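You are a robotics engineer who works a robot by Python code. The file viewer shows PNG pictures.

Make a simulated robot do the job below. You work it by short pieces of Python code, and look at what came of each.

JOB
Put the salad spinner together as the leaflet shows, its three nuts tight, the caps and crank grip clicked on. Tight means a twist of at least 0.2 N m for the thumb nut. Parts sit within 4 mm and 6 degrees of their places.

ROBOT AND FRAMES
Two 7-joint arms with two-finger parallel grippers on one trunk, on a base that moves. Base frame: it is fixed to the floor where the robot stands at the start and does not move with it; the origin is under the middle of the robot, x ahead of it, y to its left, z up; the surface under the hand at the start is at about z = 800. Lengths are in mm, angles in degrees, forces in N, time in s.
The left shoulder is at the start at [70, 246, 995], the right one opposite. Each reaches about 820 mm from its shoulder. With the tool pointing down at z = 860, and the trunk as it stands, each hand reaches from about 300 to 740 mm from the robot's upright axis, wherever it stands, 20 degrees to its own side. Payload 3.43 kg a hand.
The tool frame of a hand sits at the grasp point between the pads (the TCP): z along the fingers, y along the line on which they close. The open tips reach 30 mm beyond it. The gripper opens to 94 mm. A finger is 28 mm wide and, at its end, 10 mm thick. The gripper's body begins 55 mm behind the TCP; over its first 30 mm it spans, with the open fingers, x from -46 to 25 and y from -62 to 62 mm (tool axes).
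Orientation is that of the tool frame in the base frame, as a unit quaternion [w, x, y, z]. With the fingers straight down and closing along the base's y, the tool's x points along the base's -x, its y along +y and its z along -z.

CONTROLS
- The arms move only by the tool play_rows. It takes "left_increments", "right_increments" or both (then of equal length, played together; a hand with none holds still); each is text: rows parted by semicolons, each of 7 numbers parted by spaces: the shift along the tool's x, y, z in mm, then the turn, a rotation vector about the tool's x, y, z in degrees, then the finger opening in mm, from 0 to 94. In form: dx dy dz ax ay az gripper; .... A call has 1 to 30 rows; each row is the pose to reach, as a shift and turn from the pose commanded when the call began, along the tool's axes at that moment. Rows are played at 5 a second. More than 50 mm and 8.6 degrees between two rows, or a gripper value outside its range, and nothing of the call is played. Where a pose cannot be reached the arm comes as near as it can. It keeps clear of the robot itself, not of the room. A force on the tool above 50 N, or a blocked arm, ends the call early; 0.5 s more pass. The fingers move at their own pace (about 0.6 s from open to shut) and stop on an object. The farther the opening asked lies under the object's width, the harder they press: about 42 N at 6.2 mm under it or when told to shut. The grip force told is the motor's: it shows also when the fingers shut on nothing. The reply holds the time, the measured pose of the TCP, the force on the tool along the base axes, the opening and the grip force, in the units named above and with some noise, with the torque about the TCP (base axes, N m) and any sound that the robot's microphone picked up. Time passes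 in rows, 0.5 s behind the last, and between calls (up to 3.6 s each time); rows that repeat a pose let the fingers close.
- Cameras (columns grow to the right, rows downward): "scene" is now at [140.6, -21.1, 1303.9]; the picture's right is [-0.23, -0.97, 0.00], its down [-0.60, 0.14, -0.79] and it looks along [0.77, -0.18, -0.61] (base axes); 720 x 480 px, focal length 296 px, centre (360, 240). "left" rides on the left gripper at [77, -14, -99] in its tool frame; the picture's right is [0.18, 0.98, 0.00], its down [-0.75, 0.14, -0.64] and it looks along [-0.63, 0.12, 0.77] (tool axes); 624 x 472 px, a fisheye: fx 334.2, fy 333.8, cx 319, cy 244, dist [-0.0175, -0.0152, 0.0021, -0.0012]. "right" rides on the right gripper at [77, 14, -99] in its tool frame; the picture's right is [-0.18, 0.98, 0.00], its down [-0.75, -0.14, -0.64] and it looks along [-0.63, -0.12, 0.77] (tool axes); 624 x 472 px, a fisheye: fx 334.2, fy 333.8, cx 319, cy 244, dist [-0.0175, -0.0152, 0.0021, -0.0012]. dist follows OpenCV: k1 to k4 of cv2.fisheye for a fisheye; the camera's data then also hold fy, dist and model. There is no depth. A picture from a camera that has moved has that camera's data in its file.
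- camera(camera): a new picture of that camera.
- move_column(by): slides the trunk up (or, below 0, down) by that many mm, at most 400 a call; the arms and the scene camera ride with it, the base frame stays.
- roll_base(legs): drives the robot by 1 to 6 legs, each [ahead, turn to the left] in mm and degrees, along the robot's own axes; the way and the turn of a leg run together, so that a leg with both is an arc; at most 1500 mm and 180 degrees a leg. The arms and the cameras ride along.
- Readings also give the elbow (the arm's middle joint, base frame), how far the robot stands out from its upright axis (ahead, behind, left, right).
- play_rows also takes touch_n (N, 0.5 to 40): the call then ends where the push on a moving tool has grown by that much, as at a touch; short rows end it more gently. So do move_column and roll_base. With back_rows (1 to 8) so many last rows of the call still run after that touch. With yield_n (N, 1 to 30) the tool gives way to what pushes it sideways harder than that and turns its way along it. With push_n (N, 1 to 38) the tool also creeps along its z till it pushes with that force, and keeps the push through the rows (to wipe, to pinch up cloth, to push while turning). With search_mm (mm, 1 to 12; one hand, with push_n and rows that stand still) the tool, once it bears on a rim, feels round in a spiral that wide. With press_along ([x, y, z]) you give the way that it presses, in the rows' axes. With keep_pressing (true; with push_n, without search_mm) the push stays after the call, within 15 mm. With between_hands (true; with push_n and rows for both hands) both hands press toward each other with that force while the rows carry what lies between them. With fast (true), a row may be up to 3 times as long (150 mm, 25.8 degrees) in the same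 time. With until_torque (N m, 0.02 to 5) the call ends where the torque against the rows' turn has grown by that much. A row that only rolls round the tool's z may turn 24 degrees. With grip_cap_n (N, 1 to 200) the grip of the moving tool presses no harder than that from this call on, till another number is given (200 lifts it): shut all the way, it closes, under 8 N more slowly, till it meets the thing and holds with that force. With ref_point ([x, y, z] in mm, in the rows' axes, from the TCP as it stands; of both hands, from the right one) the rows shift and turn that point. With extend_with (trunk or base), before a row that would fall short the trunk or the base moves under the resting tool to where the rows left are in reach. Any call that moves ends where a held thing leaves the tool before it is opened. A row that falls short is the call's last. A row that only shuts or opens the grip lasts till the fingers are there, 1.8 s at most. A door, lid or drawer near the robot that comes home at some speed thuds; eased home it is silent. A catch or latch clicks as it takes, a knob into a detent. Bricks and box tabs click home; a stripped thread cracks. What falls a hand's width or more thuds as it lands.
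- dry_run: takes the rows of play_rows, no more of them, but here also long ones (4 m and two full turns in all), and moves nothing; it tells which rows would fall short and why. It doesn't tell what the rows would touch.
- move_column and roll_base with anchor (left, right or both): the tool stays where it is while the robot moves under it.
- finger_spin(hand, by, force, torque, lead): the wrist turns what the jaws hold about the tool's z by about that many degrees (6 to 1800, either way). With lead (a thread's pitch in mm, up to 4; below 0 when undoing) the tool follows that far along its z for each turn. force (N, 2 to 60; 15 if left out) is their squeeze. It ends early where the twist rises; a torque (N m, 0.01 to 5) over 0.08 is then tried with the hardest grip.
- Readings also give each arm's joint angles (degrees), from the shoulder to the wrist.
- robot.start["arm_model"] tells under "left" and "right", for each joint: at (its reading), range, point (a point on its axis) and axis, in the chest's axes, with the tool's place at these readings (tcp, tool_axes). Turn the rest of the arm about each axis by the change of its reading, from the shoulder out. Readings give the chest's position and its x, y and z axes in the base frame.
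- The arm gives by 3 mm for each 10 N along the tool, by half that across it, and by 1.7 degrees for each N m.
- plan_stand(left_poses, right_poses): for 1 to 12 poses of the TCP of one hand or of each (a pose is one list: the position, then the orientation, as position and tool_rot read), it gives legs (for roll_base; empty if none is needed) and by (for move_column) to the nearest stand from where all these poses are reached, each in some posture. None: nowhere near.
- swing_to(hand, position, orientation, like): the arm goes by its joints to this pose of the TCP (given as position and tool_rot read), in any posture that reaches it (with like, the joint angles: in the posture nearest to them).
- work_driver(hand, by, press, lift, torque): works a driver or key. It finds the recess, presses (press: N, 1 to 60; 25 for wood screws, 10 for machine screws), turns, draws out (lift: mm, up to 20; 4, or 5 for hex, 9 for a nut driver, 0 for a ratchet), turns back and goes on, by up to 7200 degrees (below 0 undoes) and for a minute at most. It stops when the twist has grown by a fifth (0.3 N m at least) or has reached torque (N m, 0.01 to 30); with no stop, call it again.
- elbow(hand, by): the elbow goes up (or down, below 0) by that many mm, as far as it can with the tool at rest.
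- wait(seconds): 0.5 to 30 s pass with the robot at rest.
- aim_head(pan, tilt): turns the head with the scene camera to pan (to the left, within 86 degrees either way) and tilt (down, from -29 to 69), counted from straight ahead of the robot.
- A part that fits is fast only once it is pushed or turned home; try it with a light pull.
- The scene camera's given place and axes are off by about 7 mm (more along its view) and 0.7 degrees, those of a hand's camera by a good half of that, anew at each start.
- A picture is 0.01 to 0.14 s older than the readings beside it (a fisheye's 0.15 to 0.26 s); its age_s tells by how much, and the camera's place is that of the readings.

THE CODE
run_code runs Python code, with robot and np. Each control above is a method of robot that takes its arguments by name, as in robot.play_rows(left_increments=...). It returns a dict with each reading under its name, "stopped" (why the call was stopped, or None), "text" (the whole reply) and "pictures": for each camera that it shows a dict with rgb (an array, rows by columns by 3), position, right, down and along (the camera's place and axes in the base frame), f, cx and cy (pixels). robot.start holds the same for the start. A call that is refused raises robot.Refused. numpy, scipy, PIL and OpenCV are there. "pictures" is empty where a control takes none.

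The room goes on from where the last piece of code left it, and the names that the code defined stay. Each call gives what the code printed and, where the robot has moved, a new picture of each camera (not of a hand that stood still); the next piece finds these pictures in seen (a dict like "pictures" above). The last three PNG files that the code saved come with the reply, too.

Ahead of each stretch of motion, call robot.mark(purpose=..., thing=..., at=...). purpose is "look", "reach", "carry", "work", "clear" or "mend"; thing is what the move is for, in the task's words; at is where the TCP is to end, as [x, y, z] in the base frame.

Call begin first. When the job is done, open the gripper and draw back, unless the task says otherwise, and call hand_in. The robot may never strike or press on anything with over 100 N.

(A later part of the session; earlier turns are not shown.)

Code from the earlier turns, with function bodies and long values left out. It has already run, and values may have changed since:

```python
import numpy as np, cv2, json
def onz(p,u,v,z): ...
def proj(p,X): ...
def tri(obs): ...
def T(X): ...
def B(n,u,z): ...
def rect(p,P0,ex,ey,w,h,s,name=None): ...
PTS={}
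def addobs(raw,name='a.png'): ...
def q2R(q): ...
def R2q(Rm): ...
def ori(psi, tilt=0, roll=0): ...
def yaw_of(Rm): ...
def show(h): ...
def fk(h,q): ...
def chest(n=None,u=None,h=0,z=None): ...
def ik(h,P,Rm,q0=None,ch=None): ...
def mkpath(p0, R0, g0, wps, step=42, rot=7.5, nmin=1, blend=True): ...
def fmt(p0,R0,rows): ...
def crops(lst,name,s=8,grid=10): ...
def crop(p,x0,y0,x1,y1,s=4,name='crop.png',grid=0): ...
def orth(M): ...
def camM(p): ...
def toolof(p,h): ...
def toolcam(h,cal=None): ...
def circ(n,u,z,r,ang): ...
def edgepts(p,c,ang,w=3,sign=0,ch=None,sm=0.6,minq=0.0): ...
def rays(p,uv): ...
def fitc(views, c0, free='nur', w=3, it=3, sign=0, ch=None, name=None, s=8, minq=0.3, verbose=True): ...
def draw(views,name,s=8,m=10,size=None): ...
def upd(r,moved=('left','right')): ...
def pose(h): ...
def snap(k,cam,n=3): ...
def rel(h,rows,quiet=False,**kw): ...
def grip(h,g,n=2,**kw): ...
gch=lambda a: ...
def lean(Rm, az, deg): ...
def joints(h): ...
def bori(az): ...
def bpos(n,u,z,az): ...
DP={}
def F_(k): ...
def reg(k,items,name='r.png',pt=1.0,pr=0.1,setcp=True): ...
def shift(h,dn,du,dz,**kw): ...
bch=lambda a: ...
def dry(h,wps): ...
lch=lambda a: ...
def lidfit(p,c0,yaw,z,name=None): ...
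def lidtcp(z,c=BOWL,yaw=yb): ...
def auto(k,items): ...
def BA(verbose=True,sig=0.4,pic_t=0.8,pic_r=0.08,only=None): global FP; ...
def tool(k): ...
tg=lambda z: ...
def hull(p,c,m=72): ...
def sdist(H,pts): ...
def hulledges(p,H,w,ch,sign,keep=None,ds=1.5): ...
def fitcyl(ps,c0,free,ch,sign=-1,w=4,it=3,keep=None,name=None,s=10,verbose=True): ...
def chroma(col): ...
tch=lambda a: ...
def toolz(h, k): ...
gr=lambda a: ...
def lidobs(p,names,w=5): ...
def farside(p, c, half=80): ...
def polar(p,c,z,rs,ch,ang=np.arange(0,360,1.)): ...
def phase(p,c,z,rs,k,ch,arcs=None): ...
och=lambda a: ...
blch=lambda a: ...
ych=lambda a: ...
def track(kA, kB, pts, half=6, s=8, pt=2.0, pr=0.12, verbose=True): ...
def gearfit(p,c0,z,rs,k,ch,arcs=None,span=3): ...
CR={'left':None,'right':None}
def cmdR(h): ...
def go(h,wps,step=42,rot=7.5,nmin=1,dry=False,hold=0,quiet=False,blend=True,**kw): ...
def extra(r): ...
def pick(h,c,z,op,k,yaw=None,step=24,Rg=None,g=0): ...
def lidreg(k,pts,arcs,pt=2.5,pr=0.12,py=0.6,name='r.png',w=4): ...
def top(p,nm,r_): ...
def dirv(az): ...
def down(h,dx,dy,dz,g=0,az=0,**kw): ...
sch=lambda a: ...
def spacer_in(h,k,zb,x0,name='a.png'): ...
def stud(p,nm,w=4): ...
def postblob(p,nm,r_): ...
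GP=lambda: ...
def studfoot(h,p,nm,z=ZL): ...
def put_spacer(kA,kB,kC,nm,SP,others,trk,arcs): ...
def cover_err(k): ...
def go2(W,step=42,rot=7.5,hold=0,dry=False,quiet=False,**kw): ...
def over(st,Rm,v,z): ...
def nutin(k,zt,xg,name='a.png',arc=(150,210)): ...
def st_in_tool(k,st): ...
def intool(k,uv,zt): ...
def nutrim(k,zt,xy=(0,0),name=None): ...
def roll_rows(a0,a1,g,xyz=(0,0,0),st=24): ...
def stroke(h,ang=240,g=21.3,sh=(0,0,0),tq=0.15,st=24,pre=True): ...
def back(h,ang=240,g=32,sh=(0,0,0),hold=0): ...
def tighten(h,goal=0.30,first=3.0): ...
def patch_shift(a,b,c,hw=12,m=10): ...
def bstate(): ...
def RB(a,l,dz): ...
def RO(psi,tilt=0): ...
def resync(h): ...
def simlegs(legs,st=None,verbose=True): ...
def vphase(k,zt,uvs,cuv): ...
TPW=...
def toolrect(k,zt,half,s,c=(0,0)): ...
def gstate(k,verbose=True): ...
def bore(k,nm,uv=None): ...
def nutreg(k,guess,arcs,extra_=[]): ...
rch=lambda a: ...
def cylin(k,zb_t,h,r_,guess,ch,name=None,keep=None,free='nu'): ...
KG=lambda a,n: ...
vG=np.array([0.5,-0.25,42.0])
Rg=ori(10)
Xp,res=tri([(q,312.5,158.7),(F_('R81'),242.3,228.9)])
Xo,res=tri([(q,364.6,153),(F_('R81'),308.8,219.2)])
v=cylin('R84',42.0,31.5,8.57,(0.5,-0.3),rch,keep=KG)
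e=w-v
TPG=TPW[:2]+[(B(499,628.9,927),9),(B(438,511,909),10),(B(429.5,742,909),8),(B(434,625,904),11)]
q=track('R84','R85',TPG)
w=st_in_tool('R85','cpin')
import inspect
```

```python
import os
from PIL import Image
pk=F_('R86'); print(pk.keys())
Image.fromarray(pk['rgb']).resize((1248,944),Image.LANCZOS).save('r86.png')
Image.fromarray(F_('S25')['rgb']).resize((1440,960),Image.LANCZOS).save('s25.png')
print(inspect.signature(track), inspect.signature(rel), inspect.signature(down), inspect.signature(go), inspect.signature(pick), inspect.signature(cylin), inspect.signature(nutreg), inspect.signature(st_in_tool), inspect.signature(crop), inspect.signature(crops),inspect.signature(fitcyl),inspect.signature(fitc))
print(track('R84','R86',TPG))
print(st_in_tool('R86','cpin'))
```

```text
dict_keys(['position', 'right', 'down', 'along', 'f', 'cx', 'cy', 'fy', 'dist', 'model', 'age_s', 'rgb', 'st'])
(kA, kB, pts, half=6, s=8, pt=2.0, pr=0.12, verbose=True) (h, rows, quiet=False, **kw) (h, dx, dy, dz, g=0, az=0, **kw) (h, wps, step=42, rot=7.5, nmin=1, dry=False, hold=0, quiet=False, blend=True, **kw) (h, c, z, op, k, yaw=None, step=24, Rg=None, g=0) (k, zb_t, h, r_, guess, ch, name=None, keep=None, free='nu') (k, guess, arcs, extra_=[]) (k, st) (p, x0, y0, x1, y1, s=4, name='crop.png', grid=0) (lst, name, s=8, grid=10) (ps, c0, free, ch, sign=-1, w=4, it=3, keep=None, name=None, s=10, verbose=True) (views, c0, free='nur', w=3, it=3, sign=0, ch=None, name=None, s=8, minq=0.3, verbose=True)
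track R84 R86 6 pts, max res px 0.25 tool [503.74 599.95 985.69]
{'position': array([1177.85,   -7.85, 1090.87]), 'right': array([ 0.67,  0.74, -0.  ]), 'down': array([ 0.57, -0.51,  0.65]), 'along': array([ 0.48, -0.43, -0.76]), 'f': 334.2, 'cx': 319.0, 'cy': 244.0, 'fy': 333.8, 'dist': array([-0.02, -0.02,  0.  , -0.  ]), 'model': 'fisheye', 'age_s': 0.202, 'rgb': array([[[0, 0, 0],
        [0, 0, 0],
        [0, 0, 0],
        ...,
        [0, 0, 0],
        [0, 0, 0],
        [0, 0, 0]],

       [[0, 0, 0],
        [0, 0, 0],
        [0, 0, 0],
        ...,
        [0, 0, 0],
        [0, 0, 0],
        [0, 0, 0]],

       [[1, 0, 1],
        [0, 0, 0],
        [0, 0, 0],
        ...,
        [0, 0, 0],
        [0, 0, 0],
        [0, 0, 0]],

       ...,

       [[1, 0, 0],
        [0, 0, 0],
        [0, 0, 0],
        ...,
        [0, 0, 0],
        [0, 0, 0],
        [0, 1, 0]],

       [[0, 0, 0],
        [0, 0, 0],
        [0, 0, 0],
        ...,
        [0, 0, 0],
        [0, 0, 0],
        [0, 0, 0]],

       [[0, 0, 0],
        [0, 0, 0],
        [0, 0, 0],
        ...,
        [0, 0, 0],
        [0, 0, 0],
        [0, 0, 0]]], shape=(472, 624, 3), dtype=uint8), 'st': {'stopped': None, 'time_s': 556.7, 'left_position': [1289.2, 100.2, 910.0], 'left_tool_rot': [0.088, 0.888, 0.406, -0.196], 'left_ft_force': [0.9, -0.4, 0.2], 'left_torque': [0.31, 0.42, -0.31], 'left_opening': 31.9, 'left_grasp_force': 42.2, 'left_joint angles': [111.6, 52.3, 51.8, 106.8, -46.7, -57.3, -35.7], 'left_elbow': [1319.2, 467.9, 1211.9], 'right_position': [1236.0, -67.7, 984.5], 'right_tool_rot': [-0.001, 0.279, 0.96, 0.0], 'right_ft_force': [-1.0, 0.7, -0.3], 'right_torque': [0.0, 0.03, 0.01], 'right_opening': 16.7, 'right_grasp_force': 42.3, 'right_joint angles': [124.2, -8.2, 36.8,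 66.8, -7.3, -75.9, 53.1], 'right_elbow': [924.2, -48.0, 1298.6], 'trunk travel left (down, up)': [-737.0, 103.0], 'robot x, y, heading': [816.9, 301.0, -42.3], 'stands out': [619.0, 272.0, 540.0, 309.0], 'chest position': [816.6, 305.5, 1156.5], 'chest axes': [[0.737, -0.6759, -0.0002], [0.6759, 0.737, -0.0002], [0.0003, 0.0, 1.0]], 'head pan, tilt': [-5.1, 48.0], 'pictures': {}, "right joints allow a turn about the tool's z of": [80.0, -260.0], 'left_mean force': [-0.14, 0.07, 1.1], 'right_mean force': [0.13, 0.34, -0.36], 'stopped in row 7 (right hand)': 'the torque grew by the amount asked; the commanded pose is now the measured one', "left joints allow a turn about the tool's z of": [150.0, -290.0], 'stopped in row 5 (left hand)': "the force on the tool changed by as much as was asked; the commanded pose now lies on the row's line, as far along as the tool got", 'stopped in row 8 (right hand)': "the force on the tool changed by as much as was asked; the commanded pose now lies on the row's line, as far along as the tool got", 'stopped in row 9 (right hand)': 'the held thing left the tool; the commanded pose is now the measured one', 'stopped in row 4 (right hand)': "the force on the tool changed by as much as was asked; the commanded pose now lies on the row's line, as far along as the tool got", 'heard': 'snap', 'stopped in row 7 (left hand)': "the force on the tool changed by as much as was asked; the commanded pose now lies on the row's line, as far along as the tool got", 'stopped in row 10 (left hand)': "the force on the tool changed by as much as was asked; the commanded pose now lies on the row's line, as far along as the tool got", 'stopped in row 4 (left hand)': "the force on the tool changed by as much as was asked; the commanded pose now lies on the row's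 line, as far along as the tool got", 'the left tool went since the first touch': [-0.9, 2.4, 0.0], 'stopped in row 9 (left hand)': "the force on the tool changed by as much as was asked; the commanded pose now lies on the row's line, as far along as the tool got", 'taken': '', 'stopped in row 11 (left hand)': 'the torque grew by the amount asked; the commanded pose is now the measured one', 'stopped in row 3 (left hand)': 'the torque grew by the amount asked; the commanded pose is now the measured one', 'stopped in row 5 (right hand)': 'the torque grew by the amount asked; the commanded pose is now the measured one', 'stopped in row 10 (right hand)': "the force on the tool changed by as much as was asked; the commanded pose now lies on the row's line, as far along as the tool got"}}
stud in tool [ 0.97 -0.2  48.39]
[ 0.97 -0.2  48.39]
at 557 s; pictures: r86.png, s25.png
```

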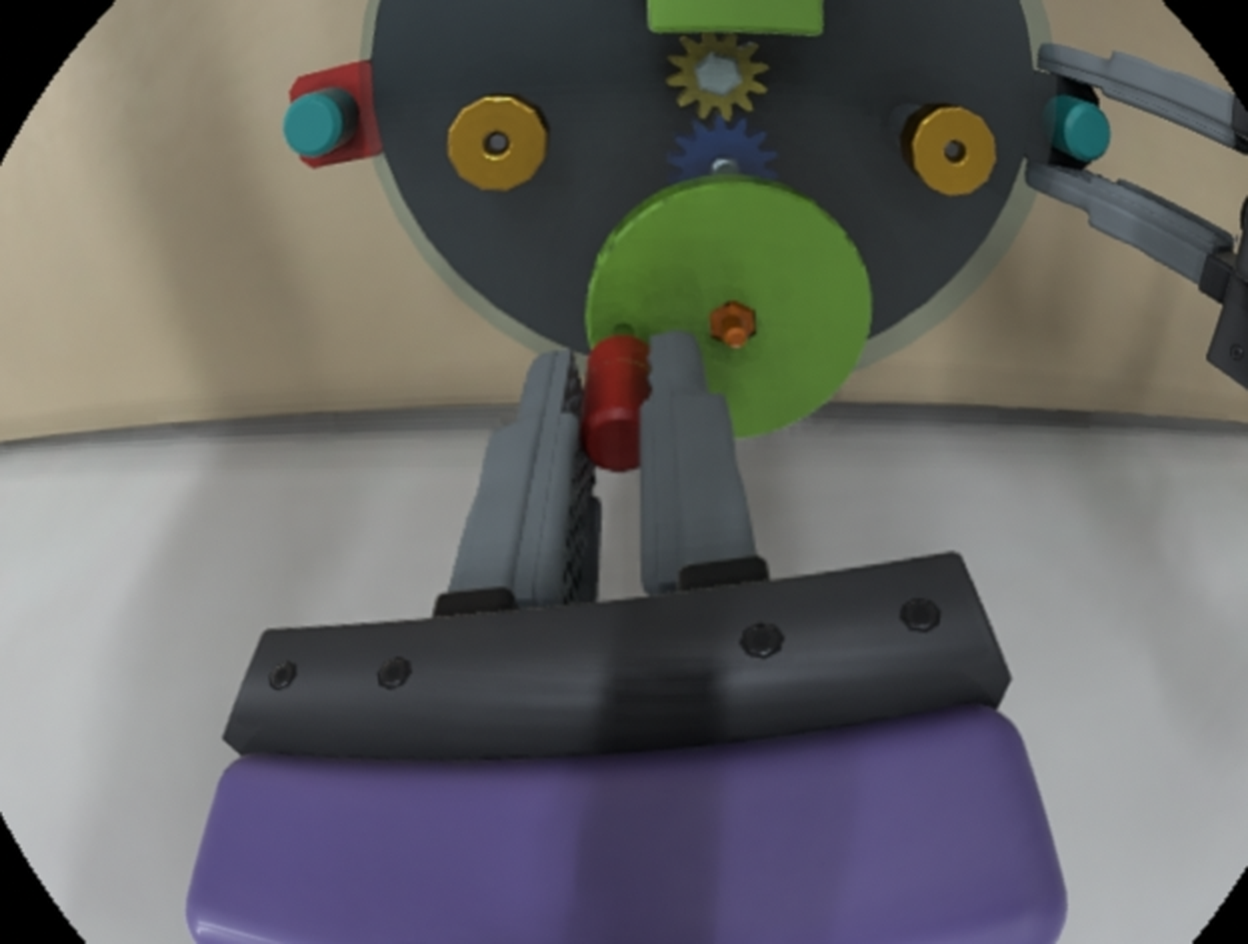

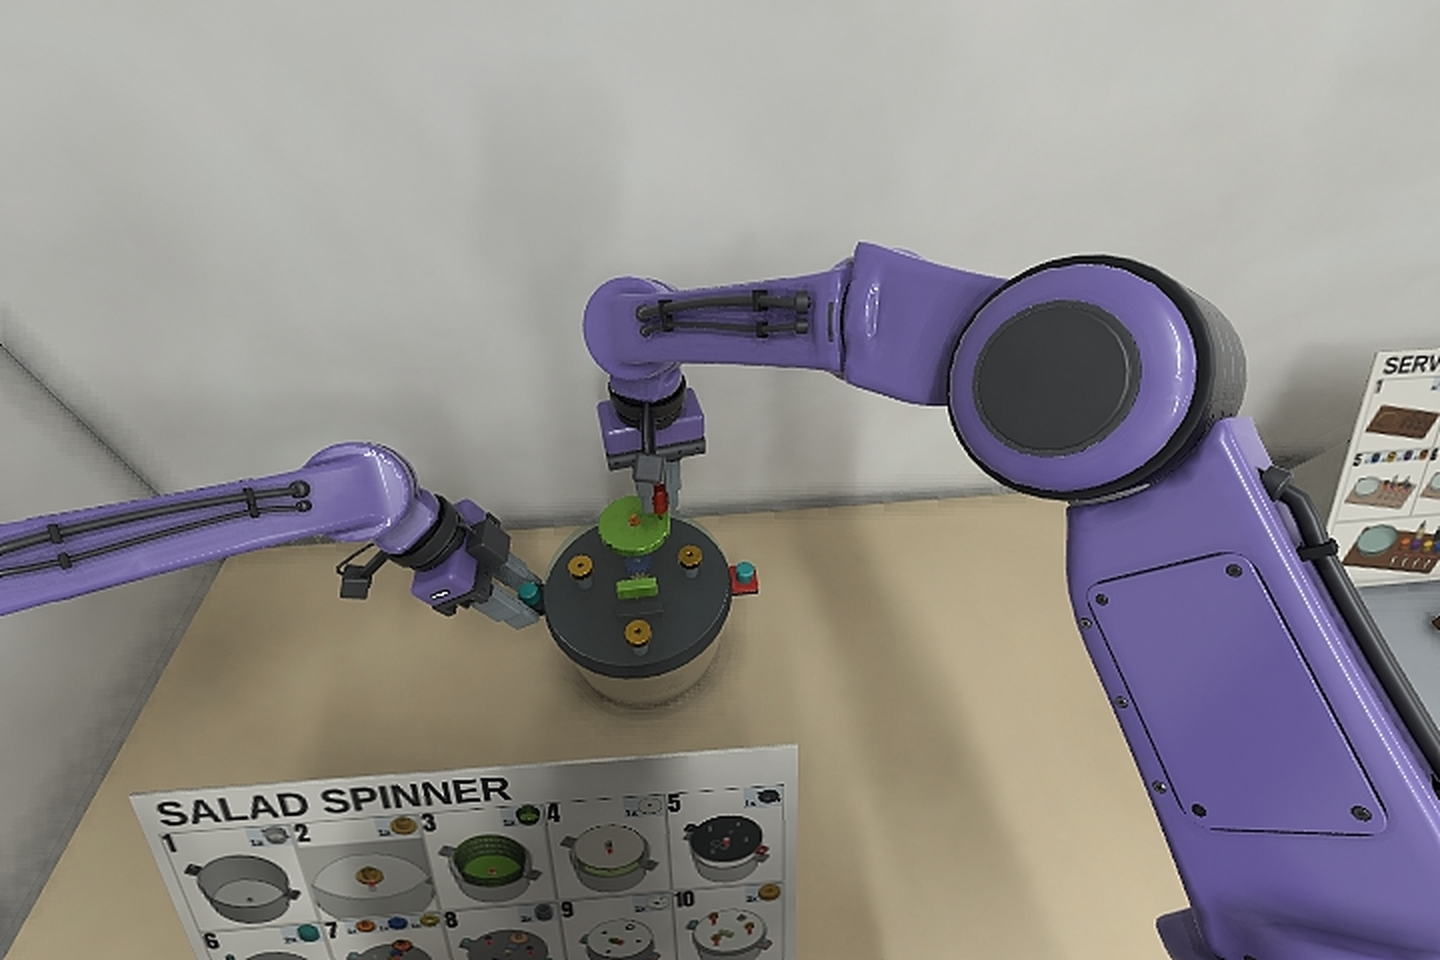

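```python
rows=[[0.5,-0.1,z,0,0,0,0] for z in (3,5.5,8,10.5,13,15.5,17.5,19.5)]
r=rel('right',rows,touch_n=4)
print(r['text'][:900])
print(T(pose('right')[0]))
```

```text
right T [501.41 599.16 977.6 ] yaw 9.9 lean(n,u) -0.15 0.05 open 16.7 grip 42.0 F(n,u,z) [ 0.42 -0.16 -0.4 ] Tq [-0.01, 0.01, -0.01] t 558.1 stop: stopped in row 5 (right hand): the force on the tool changed by as much as was asked; the commanded pose now lies on the row's line, as far along as the tool got
time_s: 558.1
left_position: [1289.2, 100.2, 910.0]
left_tool_rot: [0.088, 0.888, 0.406, -0.196]
left_ft_force: [0.7, 2.8, 2.1]
left_torque: [0.32, 0.51, -0.37]
left_opening: 31.9
left_grasp_force: 41.8
left_joint angles: [111.6, 52.3, 51.8, 106.8, -46.7, -57.3, -35.7]
left_elbow: [1319.2, 467.9, 1211.9]
right_position: [1235.1, -66.3, 977.6]
right_tool_rot: [-0.001, 0.279, 0.96, 0.001]
right_ft_force: [0.2, -0.4, -0.4]
right_torque: [0.0, 0.02, -0.01]
right_opening: 16.7
right_grasp_force: 42.0
right_joint angles: [123.7, -8.4, 36.5, 67.0, -7.6, -74.9, 52.8]
right_elbow: [928.2, -49.7, 1293.4]
right joints allow a turn about the tool's z of: [70.0, -260.0]
trunk travel left (down, up): [-737.0, 103.0]
robot x, y, heading: [816.9, 301.0, -42.3]
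stands out: [619.0, 272.0, 540.0, 309.0]
chest position: [816.6, 305.5, 1156.5]
chest axes: [[0.737, -0.6759, -0.0002], [0.6759, 0.737, -0.0002],
[501.41 599.16 977.6 ]
at 558 s; pictures: scene, right
```

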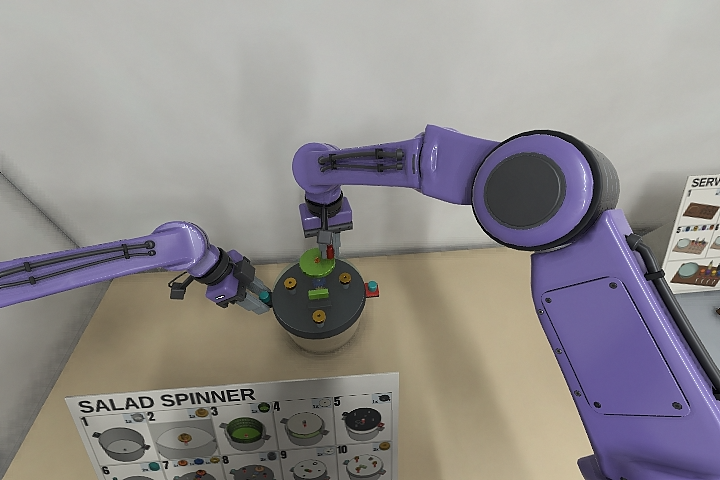

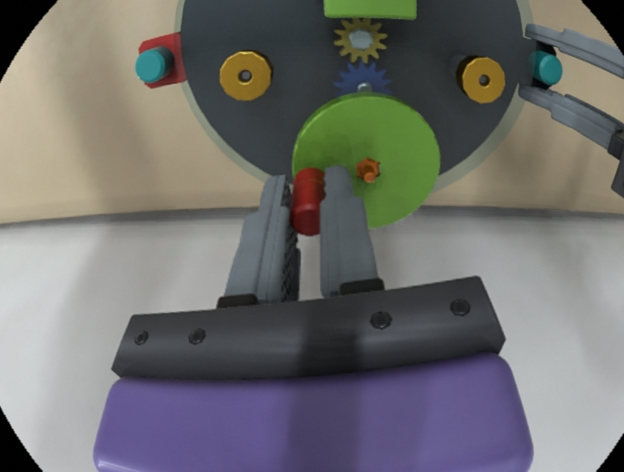

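```python
snap('R87','right')
_=track('R84','R87',TPG)
st_in_tool('R87','cpin')
crop(F_('R87'),270,120,400,250,s=8,name='c87.png')
crop(F_('R86'),270,120,400,250,s=8,name='c86.png')
```

```text
R87 tool by cam [501.87 599.41 978.5 ] yaw 9.82 lean -0.07 0.03
track R84 R87 6 pts, max res px 0.37 tool [503.18 599.89 977.36]
stud in tool [ 0.38 -0.25 40.06]
at 558 s; pictures: c87.png, c86.png
```

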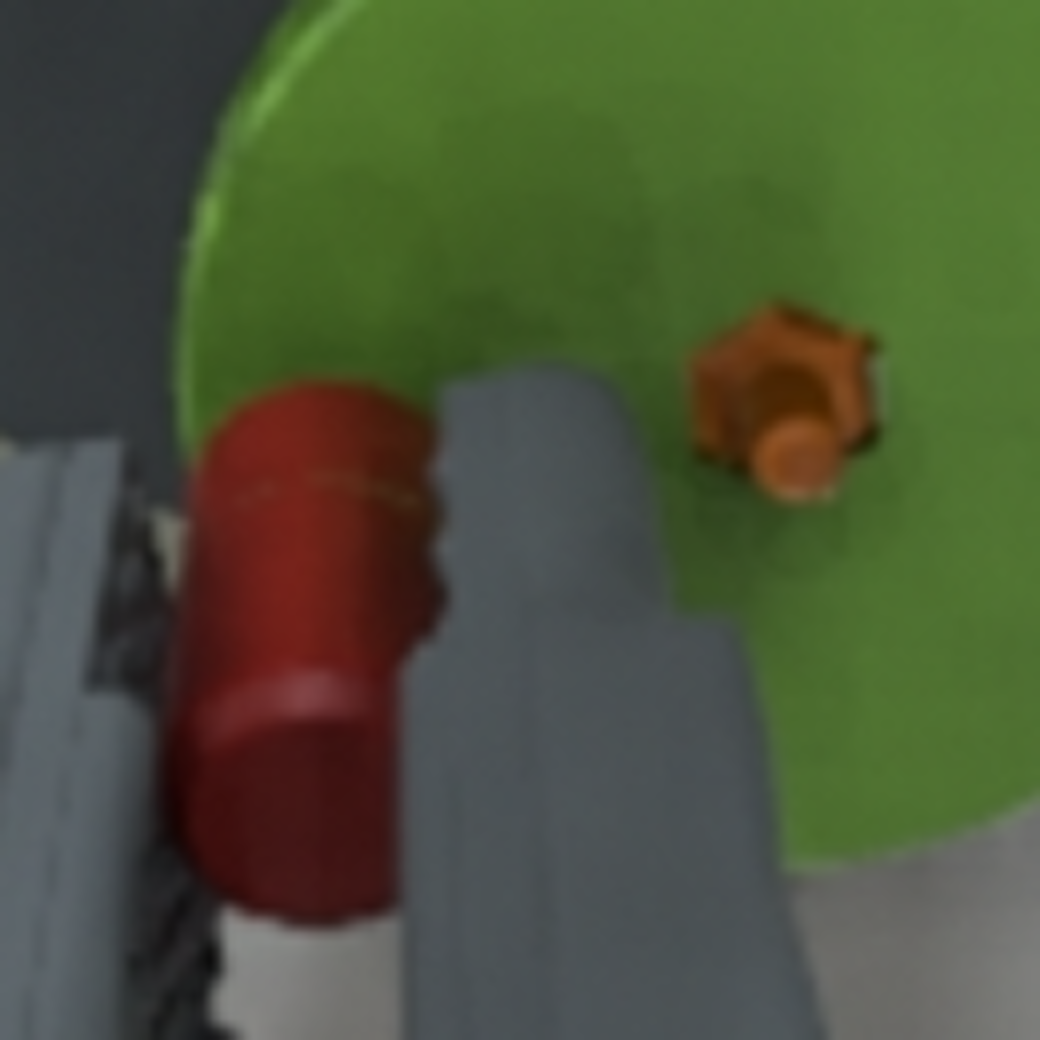

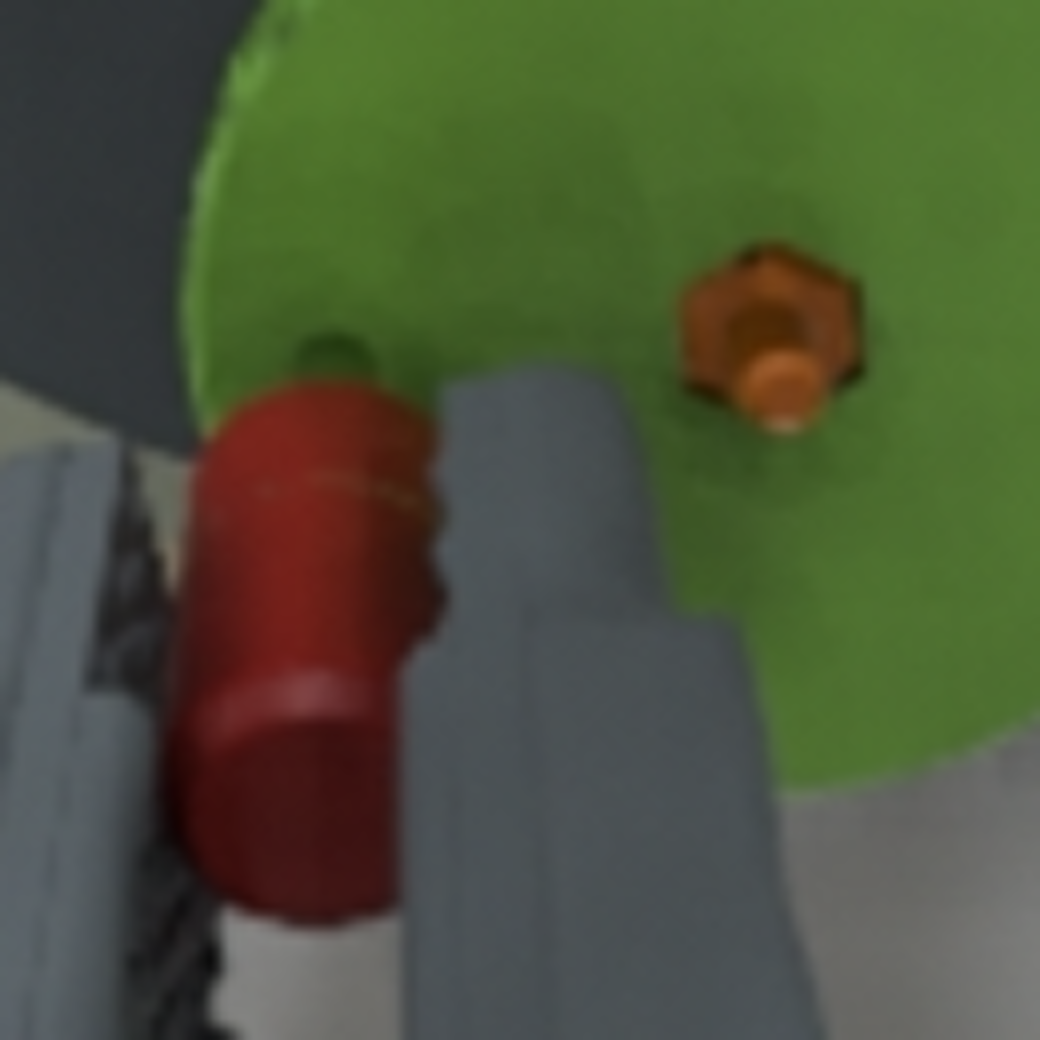

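```python
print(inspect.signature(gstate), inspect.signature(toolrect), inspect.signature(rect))
for k in ('R86','R87'):
    try:
        print(k, gstate(k))
    except Exception as e: print('err',e)
crop(F_('R87'),270,20,460,240,s=5,name='c87.png')
crop(F_('R86'),270,20,460,240,s=5,name='c86.png')
```

```text
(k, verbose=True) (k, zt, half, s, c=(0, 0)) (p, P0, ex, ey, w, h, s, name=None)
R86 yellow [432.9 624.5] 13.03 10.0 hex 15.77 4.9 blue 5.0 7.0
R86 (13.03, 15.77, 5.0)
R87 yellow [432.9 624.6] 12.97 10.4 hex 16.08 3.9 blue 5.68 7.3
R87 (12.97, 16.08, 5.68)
at 558 s; pictures: c87.png, c86.png
```

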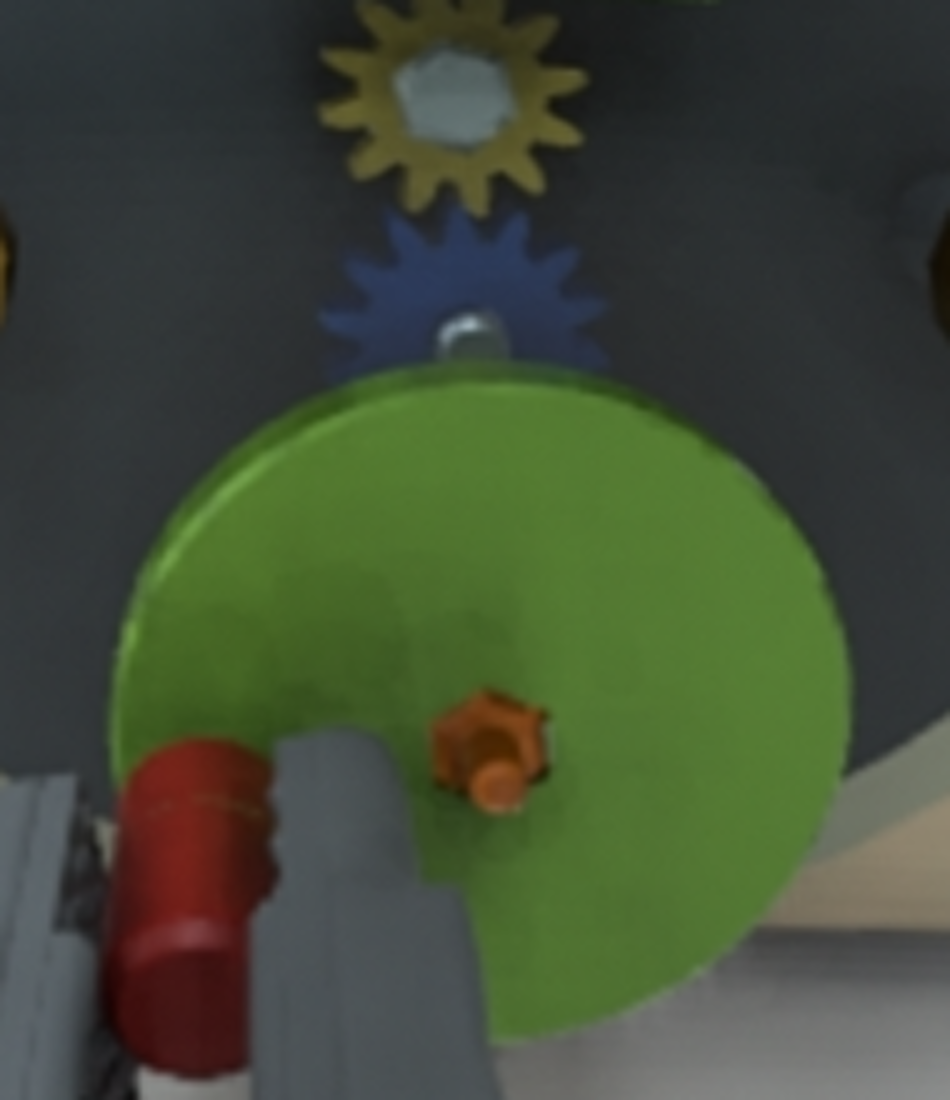

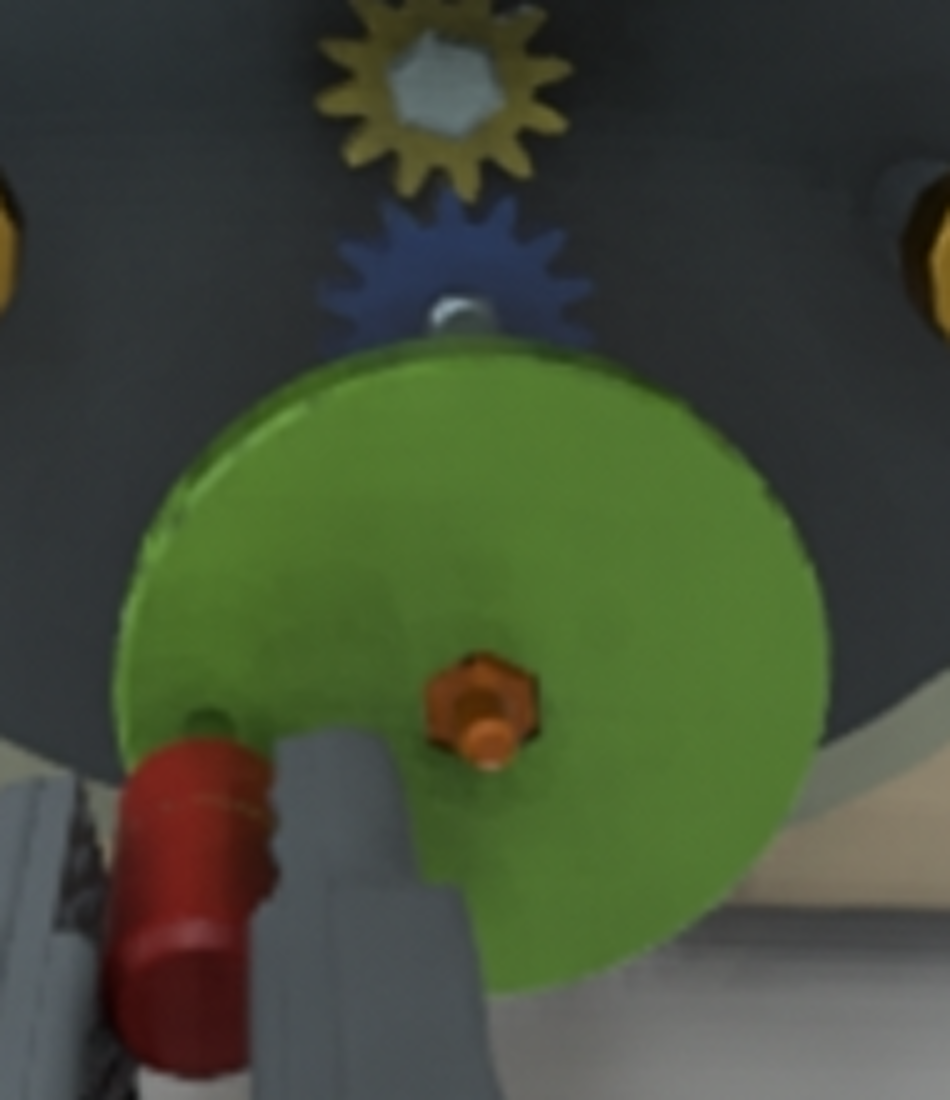

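```python
from scipy.ndimage import map_coordinates, gaussian_filter
def wheel_edge(k, c_px, angs):
    p=F_(k); im=p['rgb'].astype(float)
    ch=gaussian_filter(im[...,1]-0.5*(im[...,0]+im[...,2]),0.6)
    out=[]
    for a in angs:
        d=np.array([np.cos(np.radians(a)),np.sin(np.radians(a))])
        rr=np.arange(50,85,0.1)
        v=map_coordinates(ch,[c_px[1]+rr*d[1],c_px[0]+rr*d[0]],order=1)
        g=np.gradient(v); i=np.argmin(g)
        # half level
        lo=v[min(i+30,len(v)-1)]; hi=v[max(i-30,0)]
        seg=v[max(i-30,0):i+30]; j=np.argmax(seg<(lo+hi)/2)
        out.append(c_px+rr[max(i-30,0)+j]*d)
    return np.array(out)
angs=np.r_[np.arange(-175,-90,6),np.arange(-90,85,6)]
for k,cpx in (('R86',(364.5,153.5)),('R87',(366.5,160.5))):
    E=wheel_edge(k,np.array(cpx),angs)
    p=F_(k)
    X=np.array([T(onz(p,e[0],e[1],926.3)) if True else 0 for e in E]) if len(inspect.signature(onz).parameters)==4 else np.array([T(onz(p,e,926.3)) for e in E])
    globals()['XE'+k]=X
    sel=(angs>-10)
    A=np.c_[2*X[sel,0],2*X[sel,1],np.ones(sel.sum())]; s=np.linalg.lstsq(A,(X[sel,:2]**2).sum(1),rcond=None)[0]
    print(k,s[:2],np.sqrt(s[2]+s[0]**2+s[1]**2))
c0=np.array([499.6,629.0])
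for a,x,y in zip(angs,XER86,XER87):
    print(a, round(np.degrees(np.arctan2(x[1]-c0[1],x[0]-c0[0]))), np.round(np.hypot(*(x[:2]-c0)),2), np.round(np.hypot(*(y[:2]-c0)),2), np.round(np.hypot(*(y[:2]-c0))-np.hypot(*(x[:2]-c0)),2))
```

```text
R86 [498.84 628.82] 39.978216795213996
R87 [498.76 628.69] 40.05862472497949
-175 -102 39.82 39.97 0.15
-169 -108 40.17 40.16 -0.01
-163 -114 40.46 40.55 0.1
-157 -120 41.04 40.93 -0.11
-151 -126 41.38 41.36 -0.02
-145 -131 41.5 41.68 0.19
-139 -136 41.7 41.83 0.13
-133 -142 41.91 42.08 0.17
-127 -147 42.18 42.33 0.15
-121 -151 42.44 42.51 0.07
-115 -156 42.42 42.51 0.1
-109 -161 42.58 42.64 0.06
-103 -166 42.46 42.68 0.22
-97 -170 42.36 42.49 0.13
-91 -175 42.34 42.52 0.18
-90 -176 42.17 42.35 0.18
-84 179 42.11 42.29 0.17
-78 175 42.03 42.19 0.16
-72 170 41.72 42.08 0.35
-66 165 41.51 41.69 0.18
-60 160 41.09 41.25 0.17
-54 155 41.0 40.88 -0.12
-48 149 40.61 40.72 0.12
-42 144 40.26 40.3 0.04
-36 138 40.4 40.2 -0.21
-30 132 40.03 40.28 0.25
-24 126 40.24 40.25 0.0
-18 120 40.2 39.91 -0.28
-12 113 40.12 40.04 -0.07
-6 107 40.02 40.0 -0.01
0 100 40.01 39.9 -0.12
6 93 39.87 39.9 0.02
12 87 39.64 39.76 0.12
18 80 39.6 39.45 -0.15
24 73 39.57 39.39 -0.18
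30 67 39.65 39.57 -0.08
36 60 39.27 39.36 0.09
42 54 39.36 39.35 -0.01
48 47 39.37 39.24 -0.13
54 41 39.4 39.29 -0.11
60 35 39.22 39.2 -0.02
66 29 39.26 39.24 -0.02
72 22 39.29 39.11 -0.18
78 16 39.15 39.1 -0.05
84 10 39.15 39.22 0.07
at 558 s; pictures: none, as the robot has not moved
```

```python
robot.mark(purpose='work',thing='crank grip',at=[float(x) for x in B(503.2,599.9,968.3)])
r=rel('right',[[0,0,0,0,0,0,0]]*8,push_n=12)
print({k:v for k,v in r.items() if k in ('heard','stopped') or 'went' in k or 'mean' in k})
snap('R88','right')
_=track('R84','R88',TPG)
st_in_tool('R88','cpin')
crop(F_('R88'),270,20,460,260,s=5,name='c88.png')
```

```text
right T [501.88 598.64 969.  ] yaw 9.9 lean(n,u) -0.05 0.36 open 16.7 grip 42.5 F(n,u,z) [-1.66 -2.19 12.3 ] Tq [0.07, 0.13, 0.0] t 559.8 stop: None
   > heard: snap
{'stopped': None, 'left_mean force': [1.89, -0.5, 0.03], 'right_mean force': [-1.65, -0.71, 7.55], 'heard': 'snap'}
R88 tool by cam [503.   599.9  968.18] yaw 9.87 lean 0.13 0.25
track R84 R88 5 pts, max res px 0.31 tool [502.85 599.4  968.39]
stud in tool [ 0.12  0.02 31.09]
at 560 s; pictures: scene, right, c88.png
```

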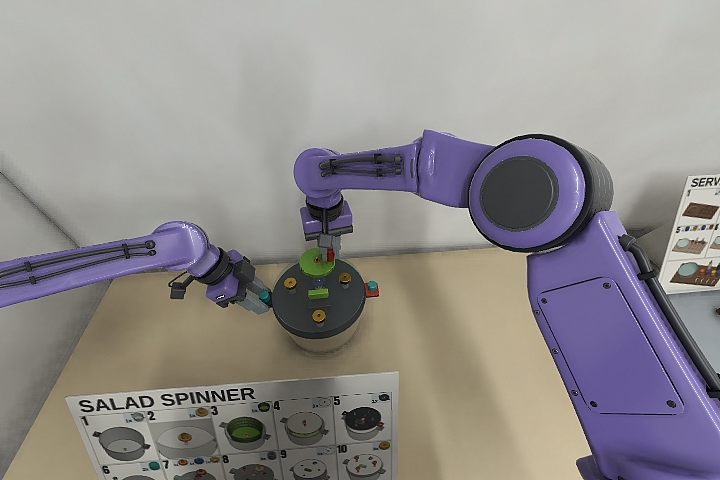

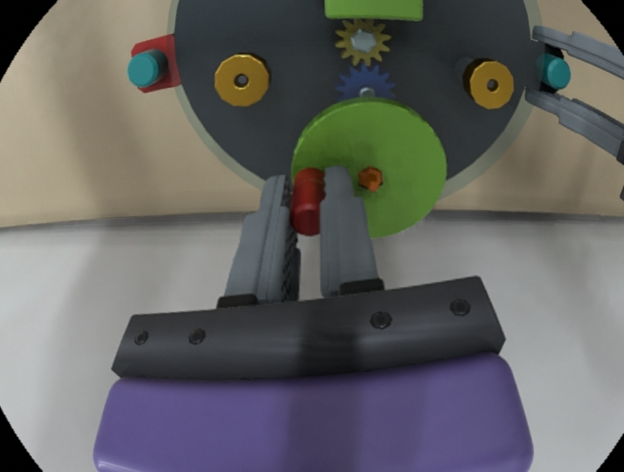

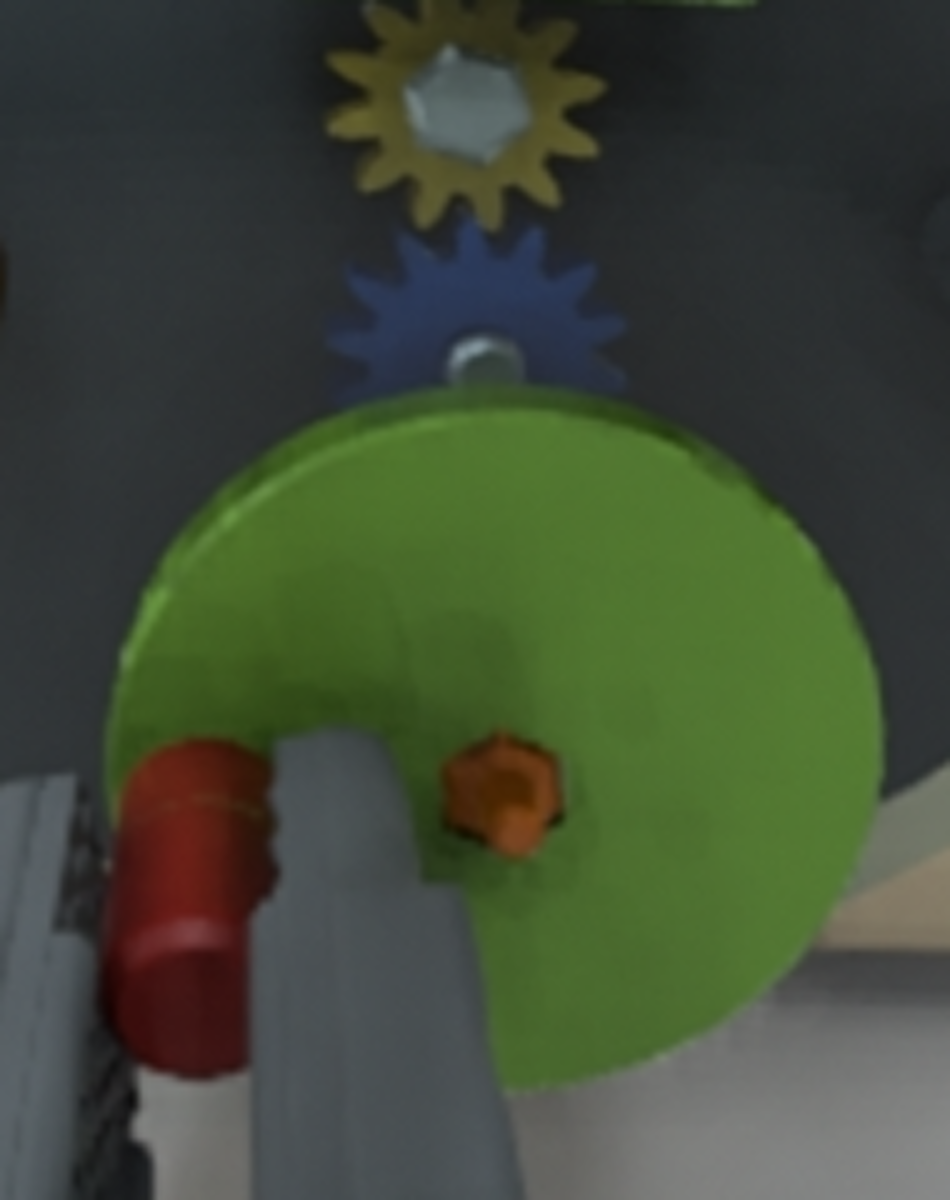

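```python
r0=robot.wait(seconds=0.5); upd(r0)
print(r0['right_position'], r0.get('right_mean force'))
r=rel('right',[[0,0,z,0,0,0,0] for z in (-1,-2,-3,-3,-3)],touch_n=5)
print({k:v for k,v in r.items() if k in ('heard','stopped') or 'went' in k or 'mean' in k})
snap('R89','right')
_=track('R84','R89',TPG)
crop(F_('R89'),270,20,460,260,s=5,name='c89.png')
```

```text
[1235.1, -67.0, 969.0] [-3.13, -0.38, 12.44]
right T [502.1 598.7 969. ] yaw 9.9 lean(n,u) 0.00 0.26 open 16.7 grip 41.9 F(n,u,z) [-1.17 -2.28  5.2 ] Tq [0.06, 0.07, 0.02] t 561.5 stop: None
{'stopped': None, 'left_mean force': [1.91, -0.39, 0.26], 'right_mean force': [-2.01, -1.03, 6.4]}
R89 tool by cam [503.23 599.96 968.23] yaw 9.89 lean 0.10 0.20
track R84 R89 5 pts, max res px 0.31 tool [503.02 599.43 968.4 ]
at 562 s; pictures: scene, c89.png
```

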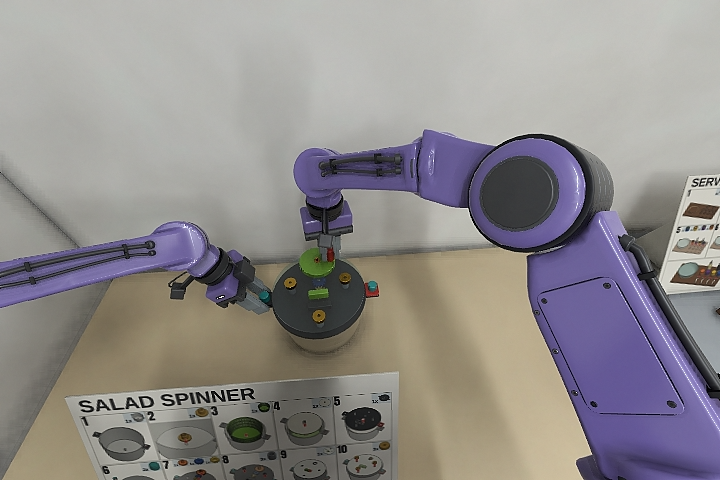

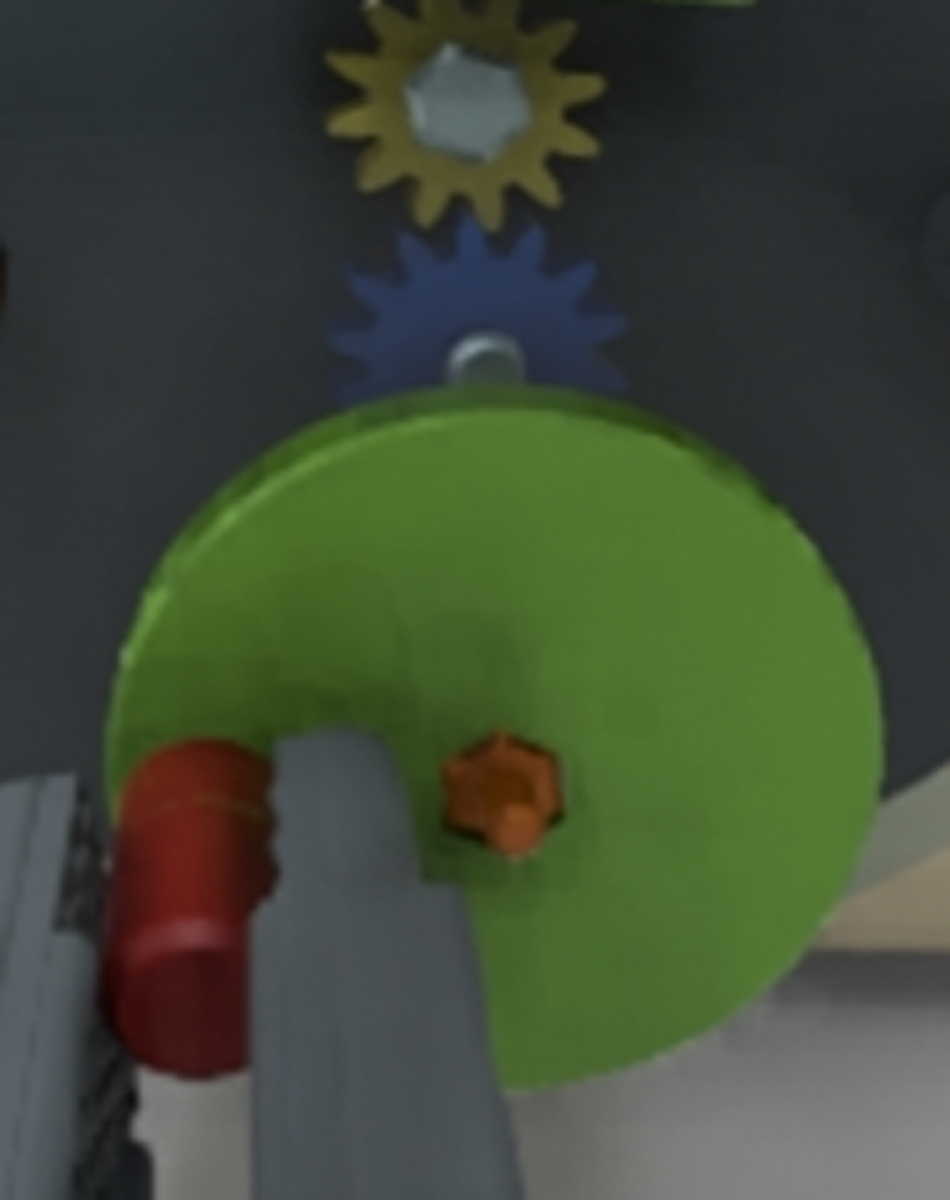

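```python
r=rel('right',[[0,0,z,0,0,0,0] for z in (-2,-4,-5.2,-5.2,-5.2)])
print({k:v for k,v in r.items() if k in ('heard','stopped') or 'went' in k or 'mean' in k})
snap('R90','right')
_=track('R84','R90',TPG)
crop(F_('R90'),270,20,460,260,s=5,name='c90.png')
```

```text
right T [501.83 600.62 970.  ] yaw 9.9 lean(n,u) -0.10 -0.05 open 16.7 grip 41.9 F(n,u,z) [-0.36 -0.2  -0.5 ] Tq [-0.01, 0.0, 0.02] t 562.6 stop: None
{'stopped': None, 'left_mean force': [0.23, 0.74, 0.52], 'right_mean force': [-0.41, 0.3, -0.51]}
R90 tool by cam [502.72 600.38 970.59] yaw 9.89 lean 0.07 -0.03
track R84 R90 5 pts, max res px 0.31 tool [503.07 600.02 969.76]
at 563 s; pictures: scene, c90.png
```

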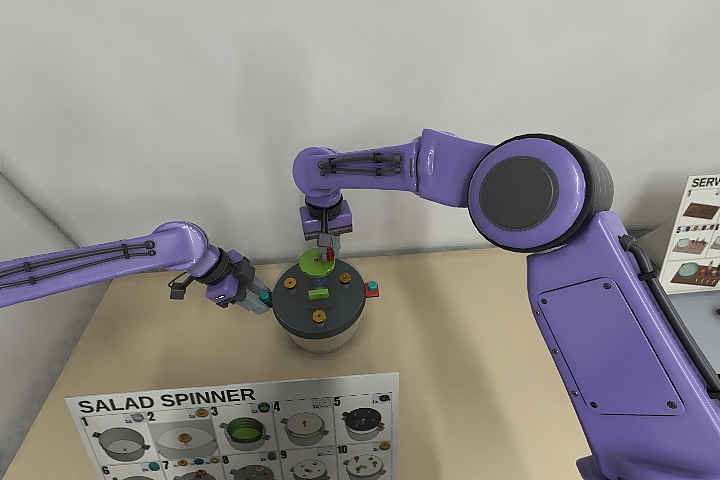

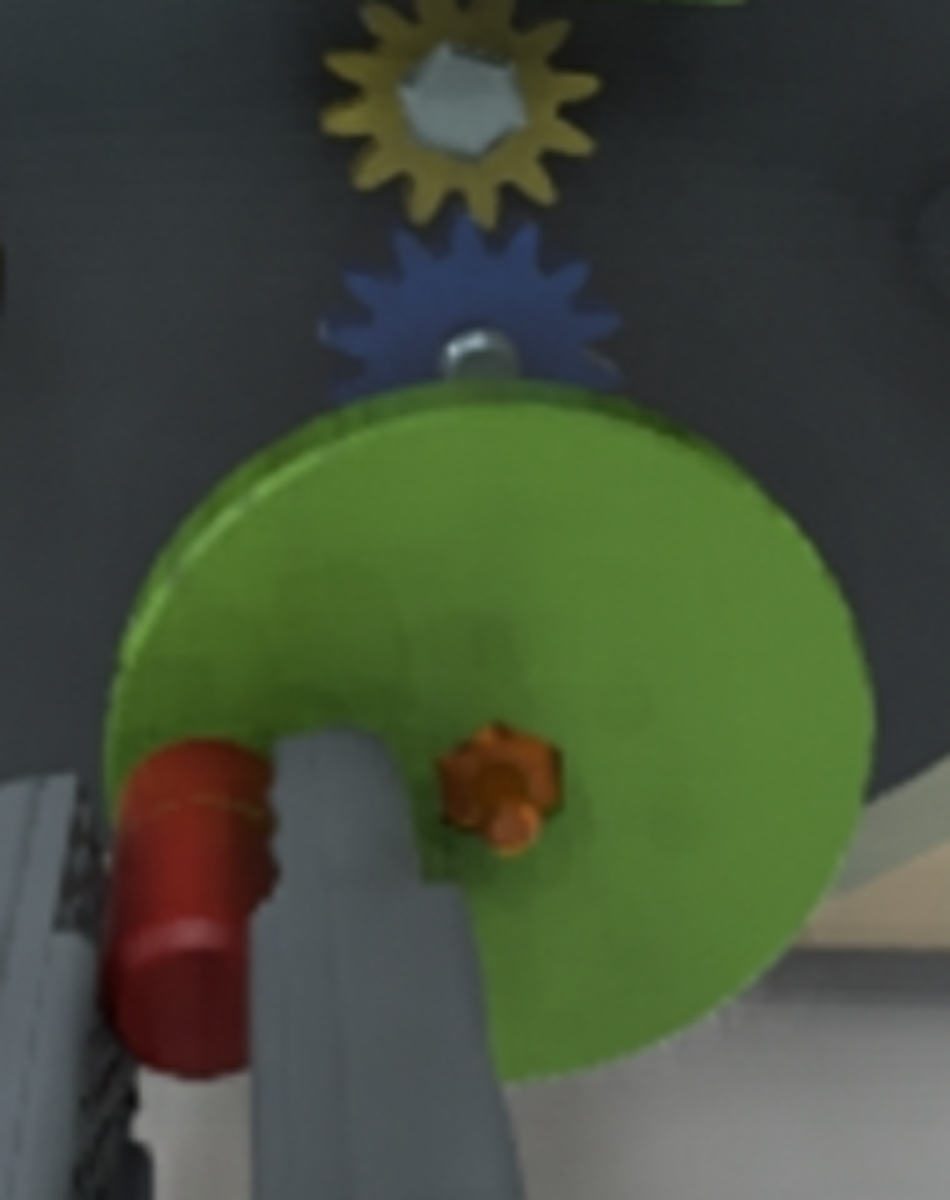

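```python
r=rel('right',[[0,0,z,0,0,0,0] for z in (-1.3,-2.5,-2.5,-2.5)],touch_n=5)
print({k:v for k,v in r.items() if k in ('heard','stopped') or 'went' in k or 'mean' in k})
snap('R91','right')
_=track('R84','R91',TPG)
crop(F_('R91'),270,20,460,260,s=5,name='c91.png')
```

```text
right T [500.96 598.61 973.9 ] yaw 9.8 lean(n,u) 0.00 0.00 open 16.7 grip 42.1 F(n,u,z) [-0.67  0.88 -1.1 ] Tq [0.02, 0.03, 0.01] t 563.6 stop: None
{'stopped': None, 'left_mean force': [-0.68, 0.88, 0.65], 'right_mean force': [0.41, 0.03, -1.02]}
R91 tool by cam [501.71 600.2  972.92] yaw 9.90 lean -0.06 -0.03
track R84 R91 5 pts, max res px 0.33 tool [502.53 599.46 972.21]
at 564 s; pictures: scene, right, c91.png
```

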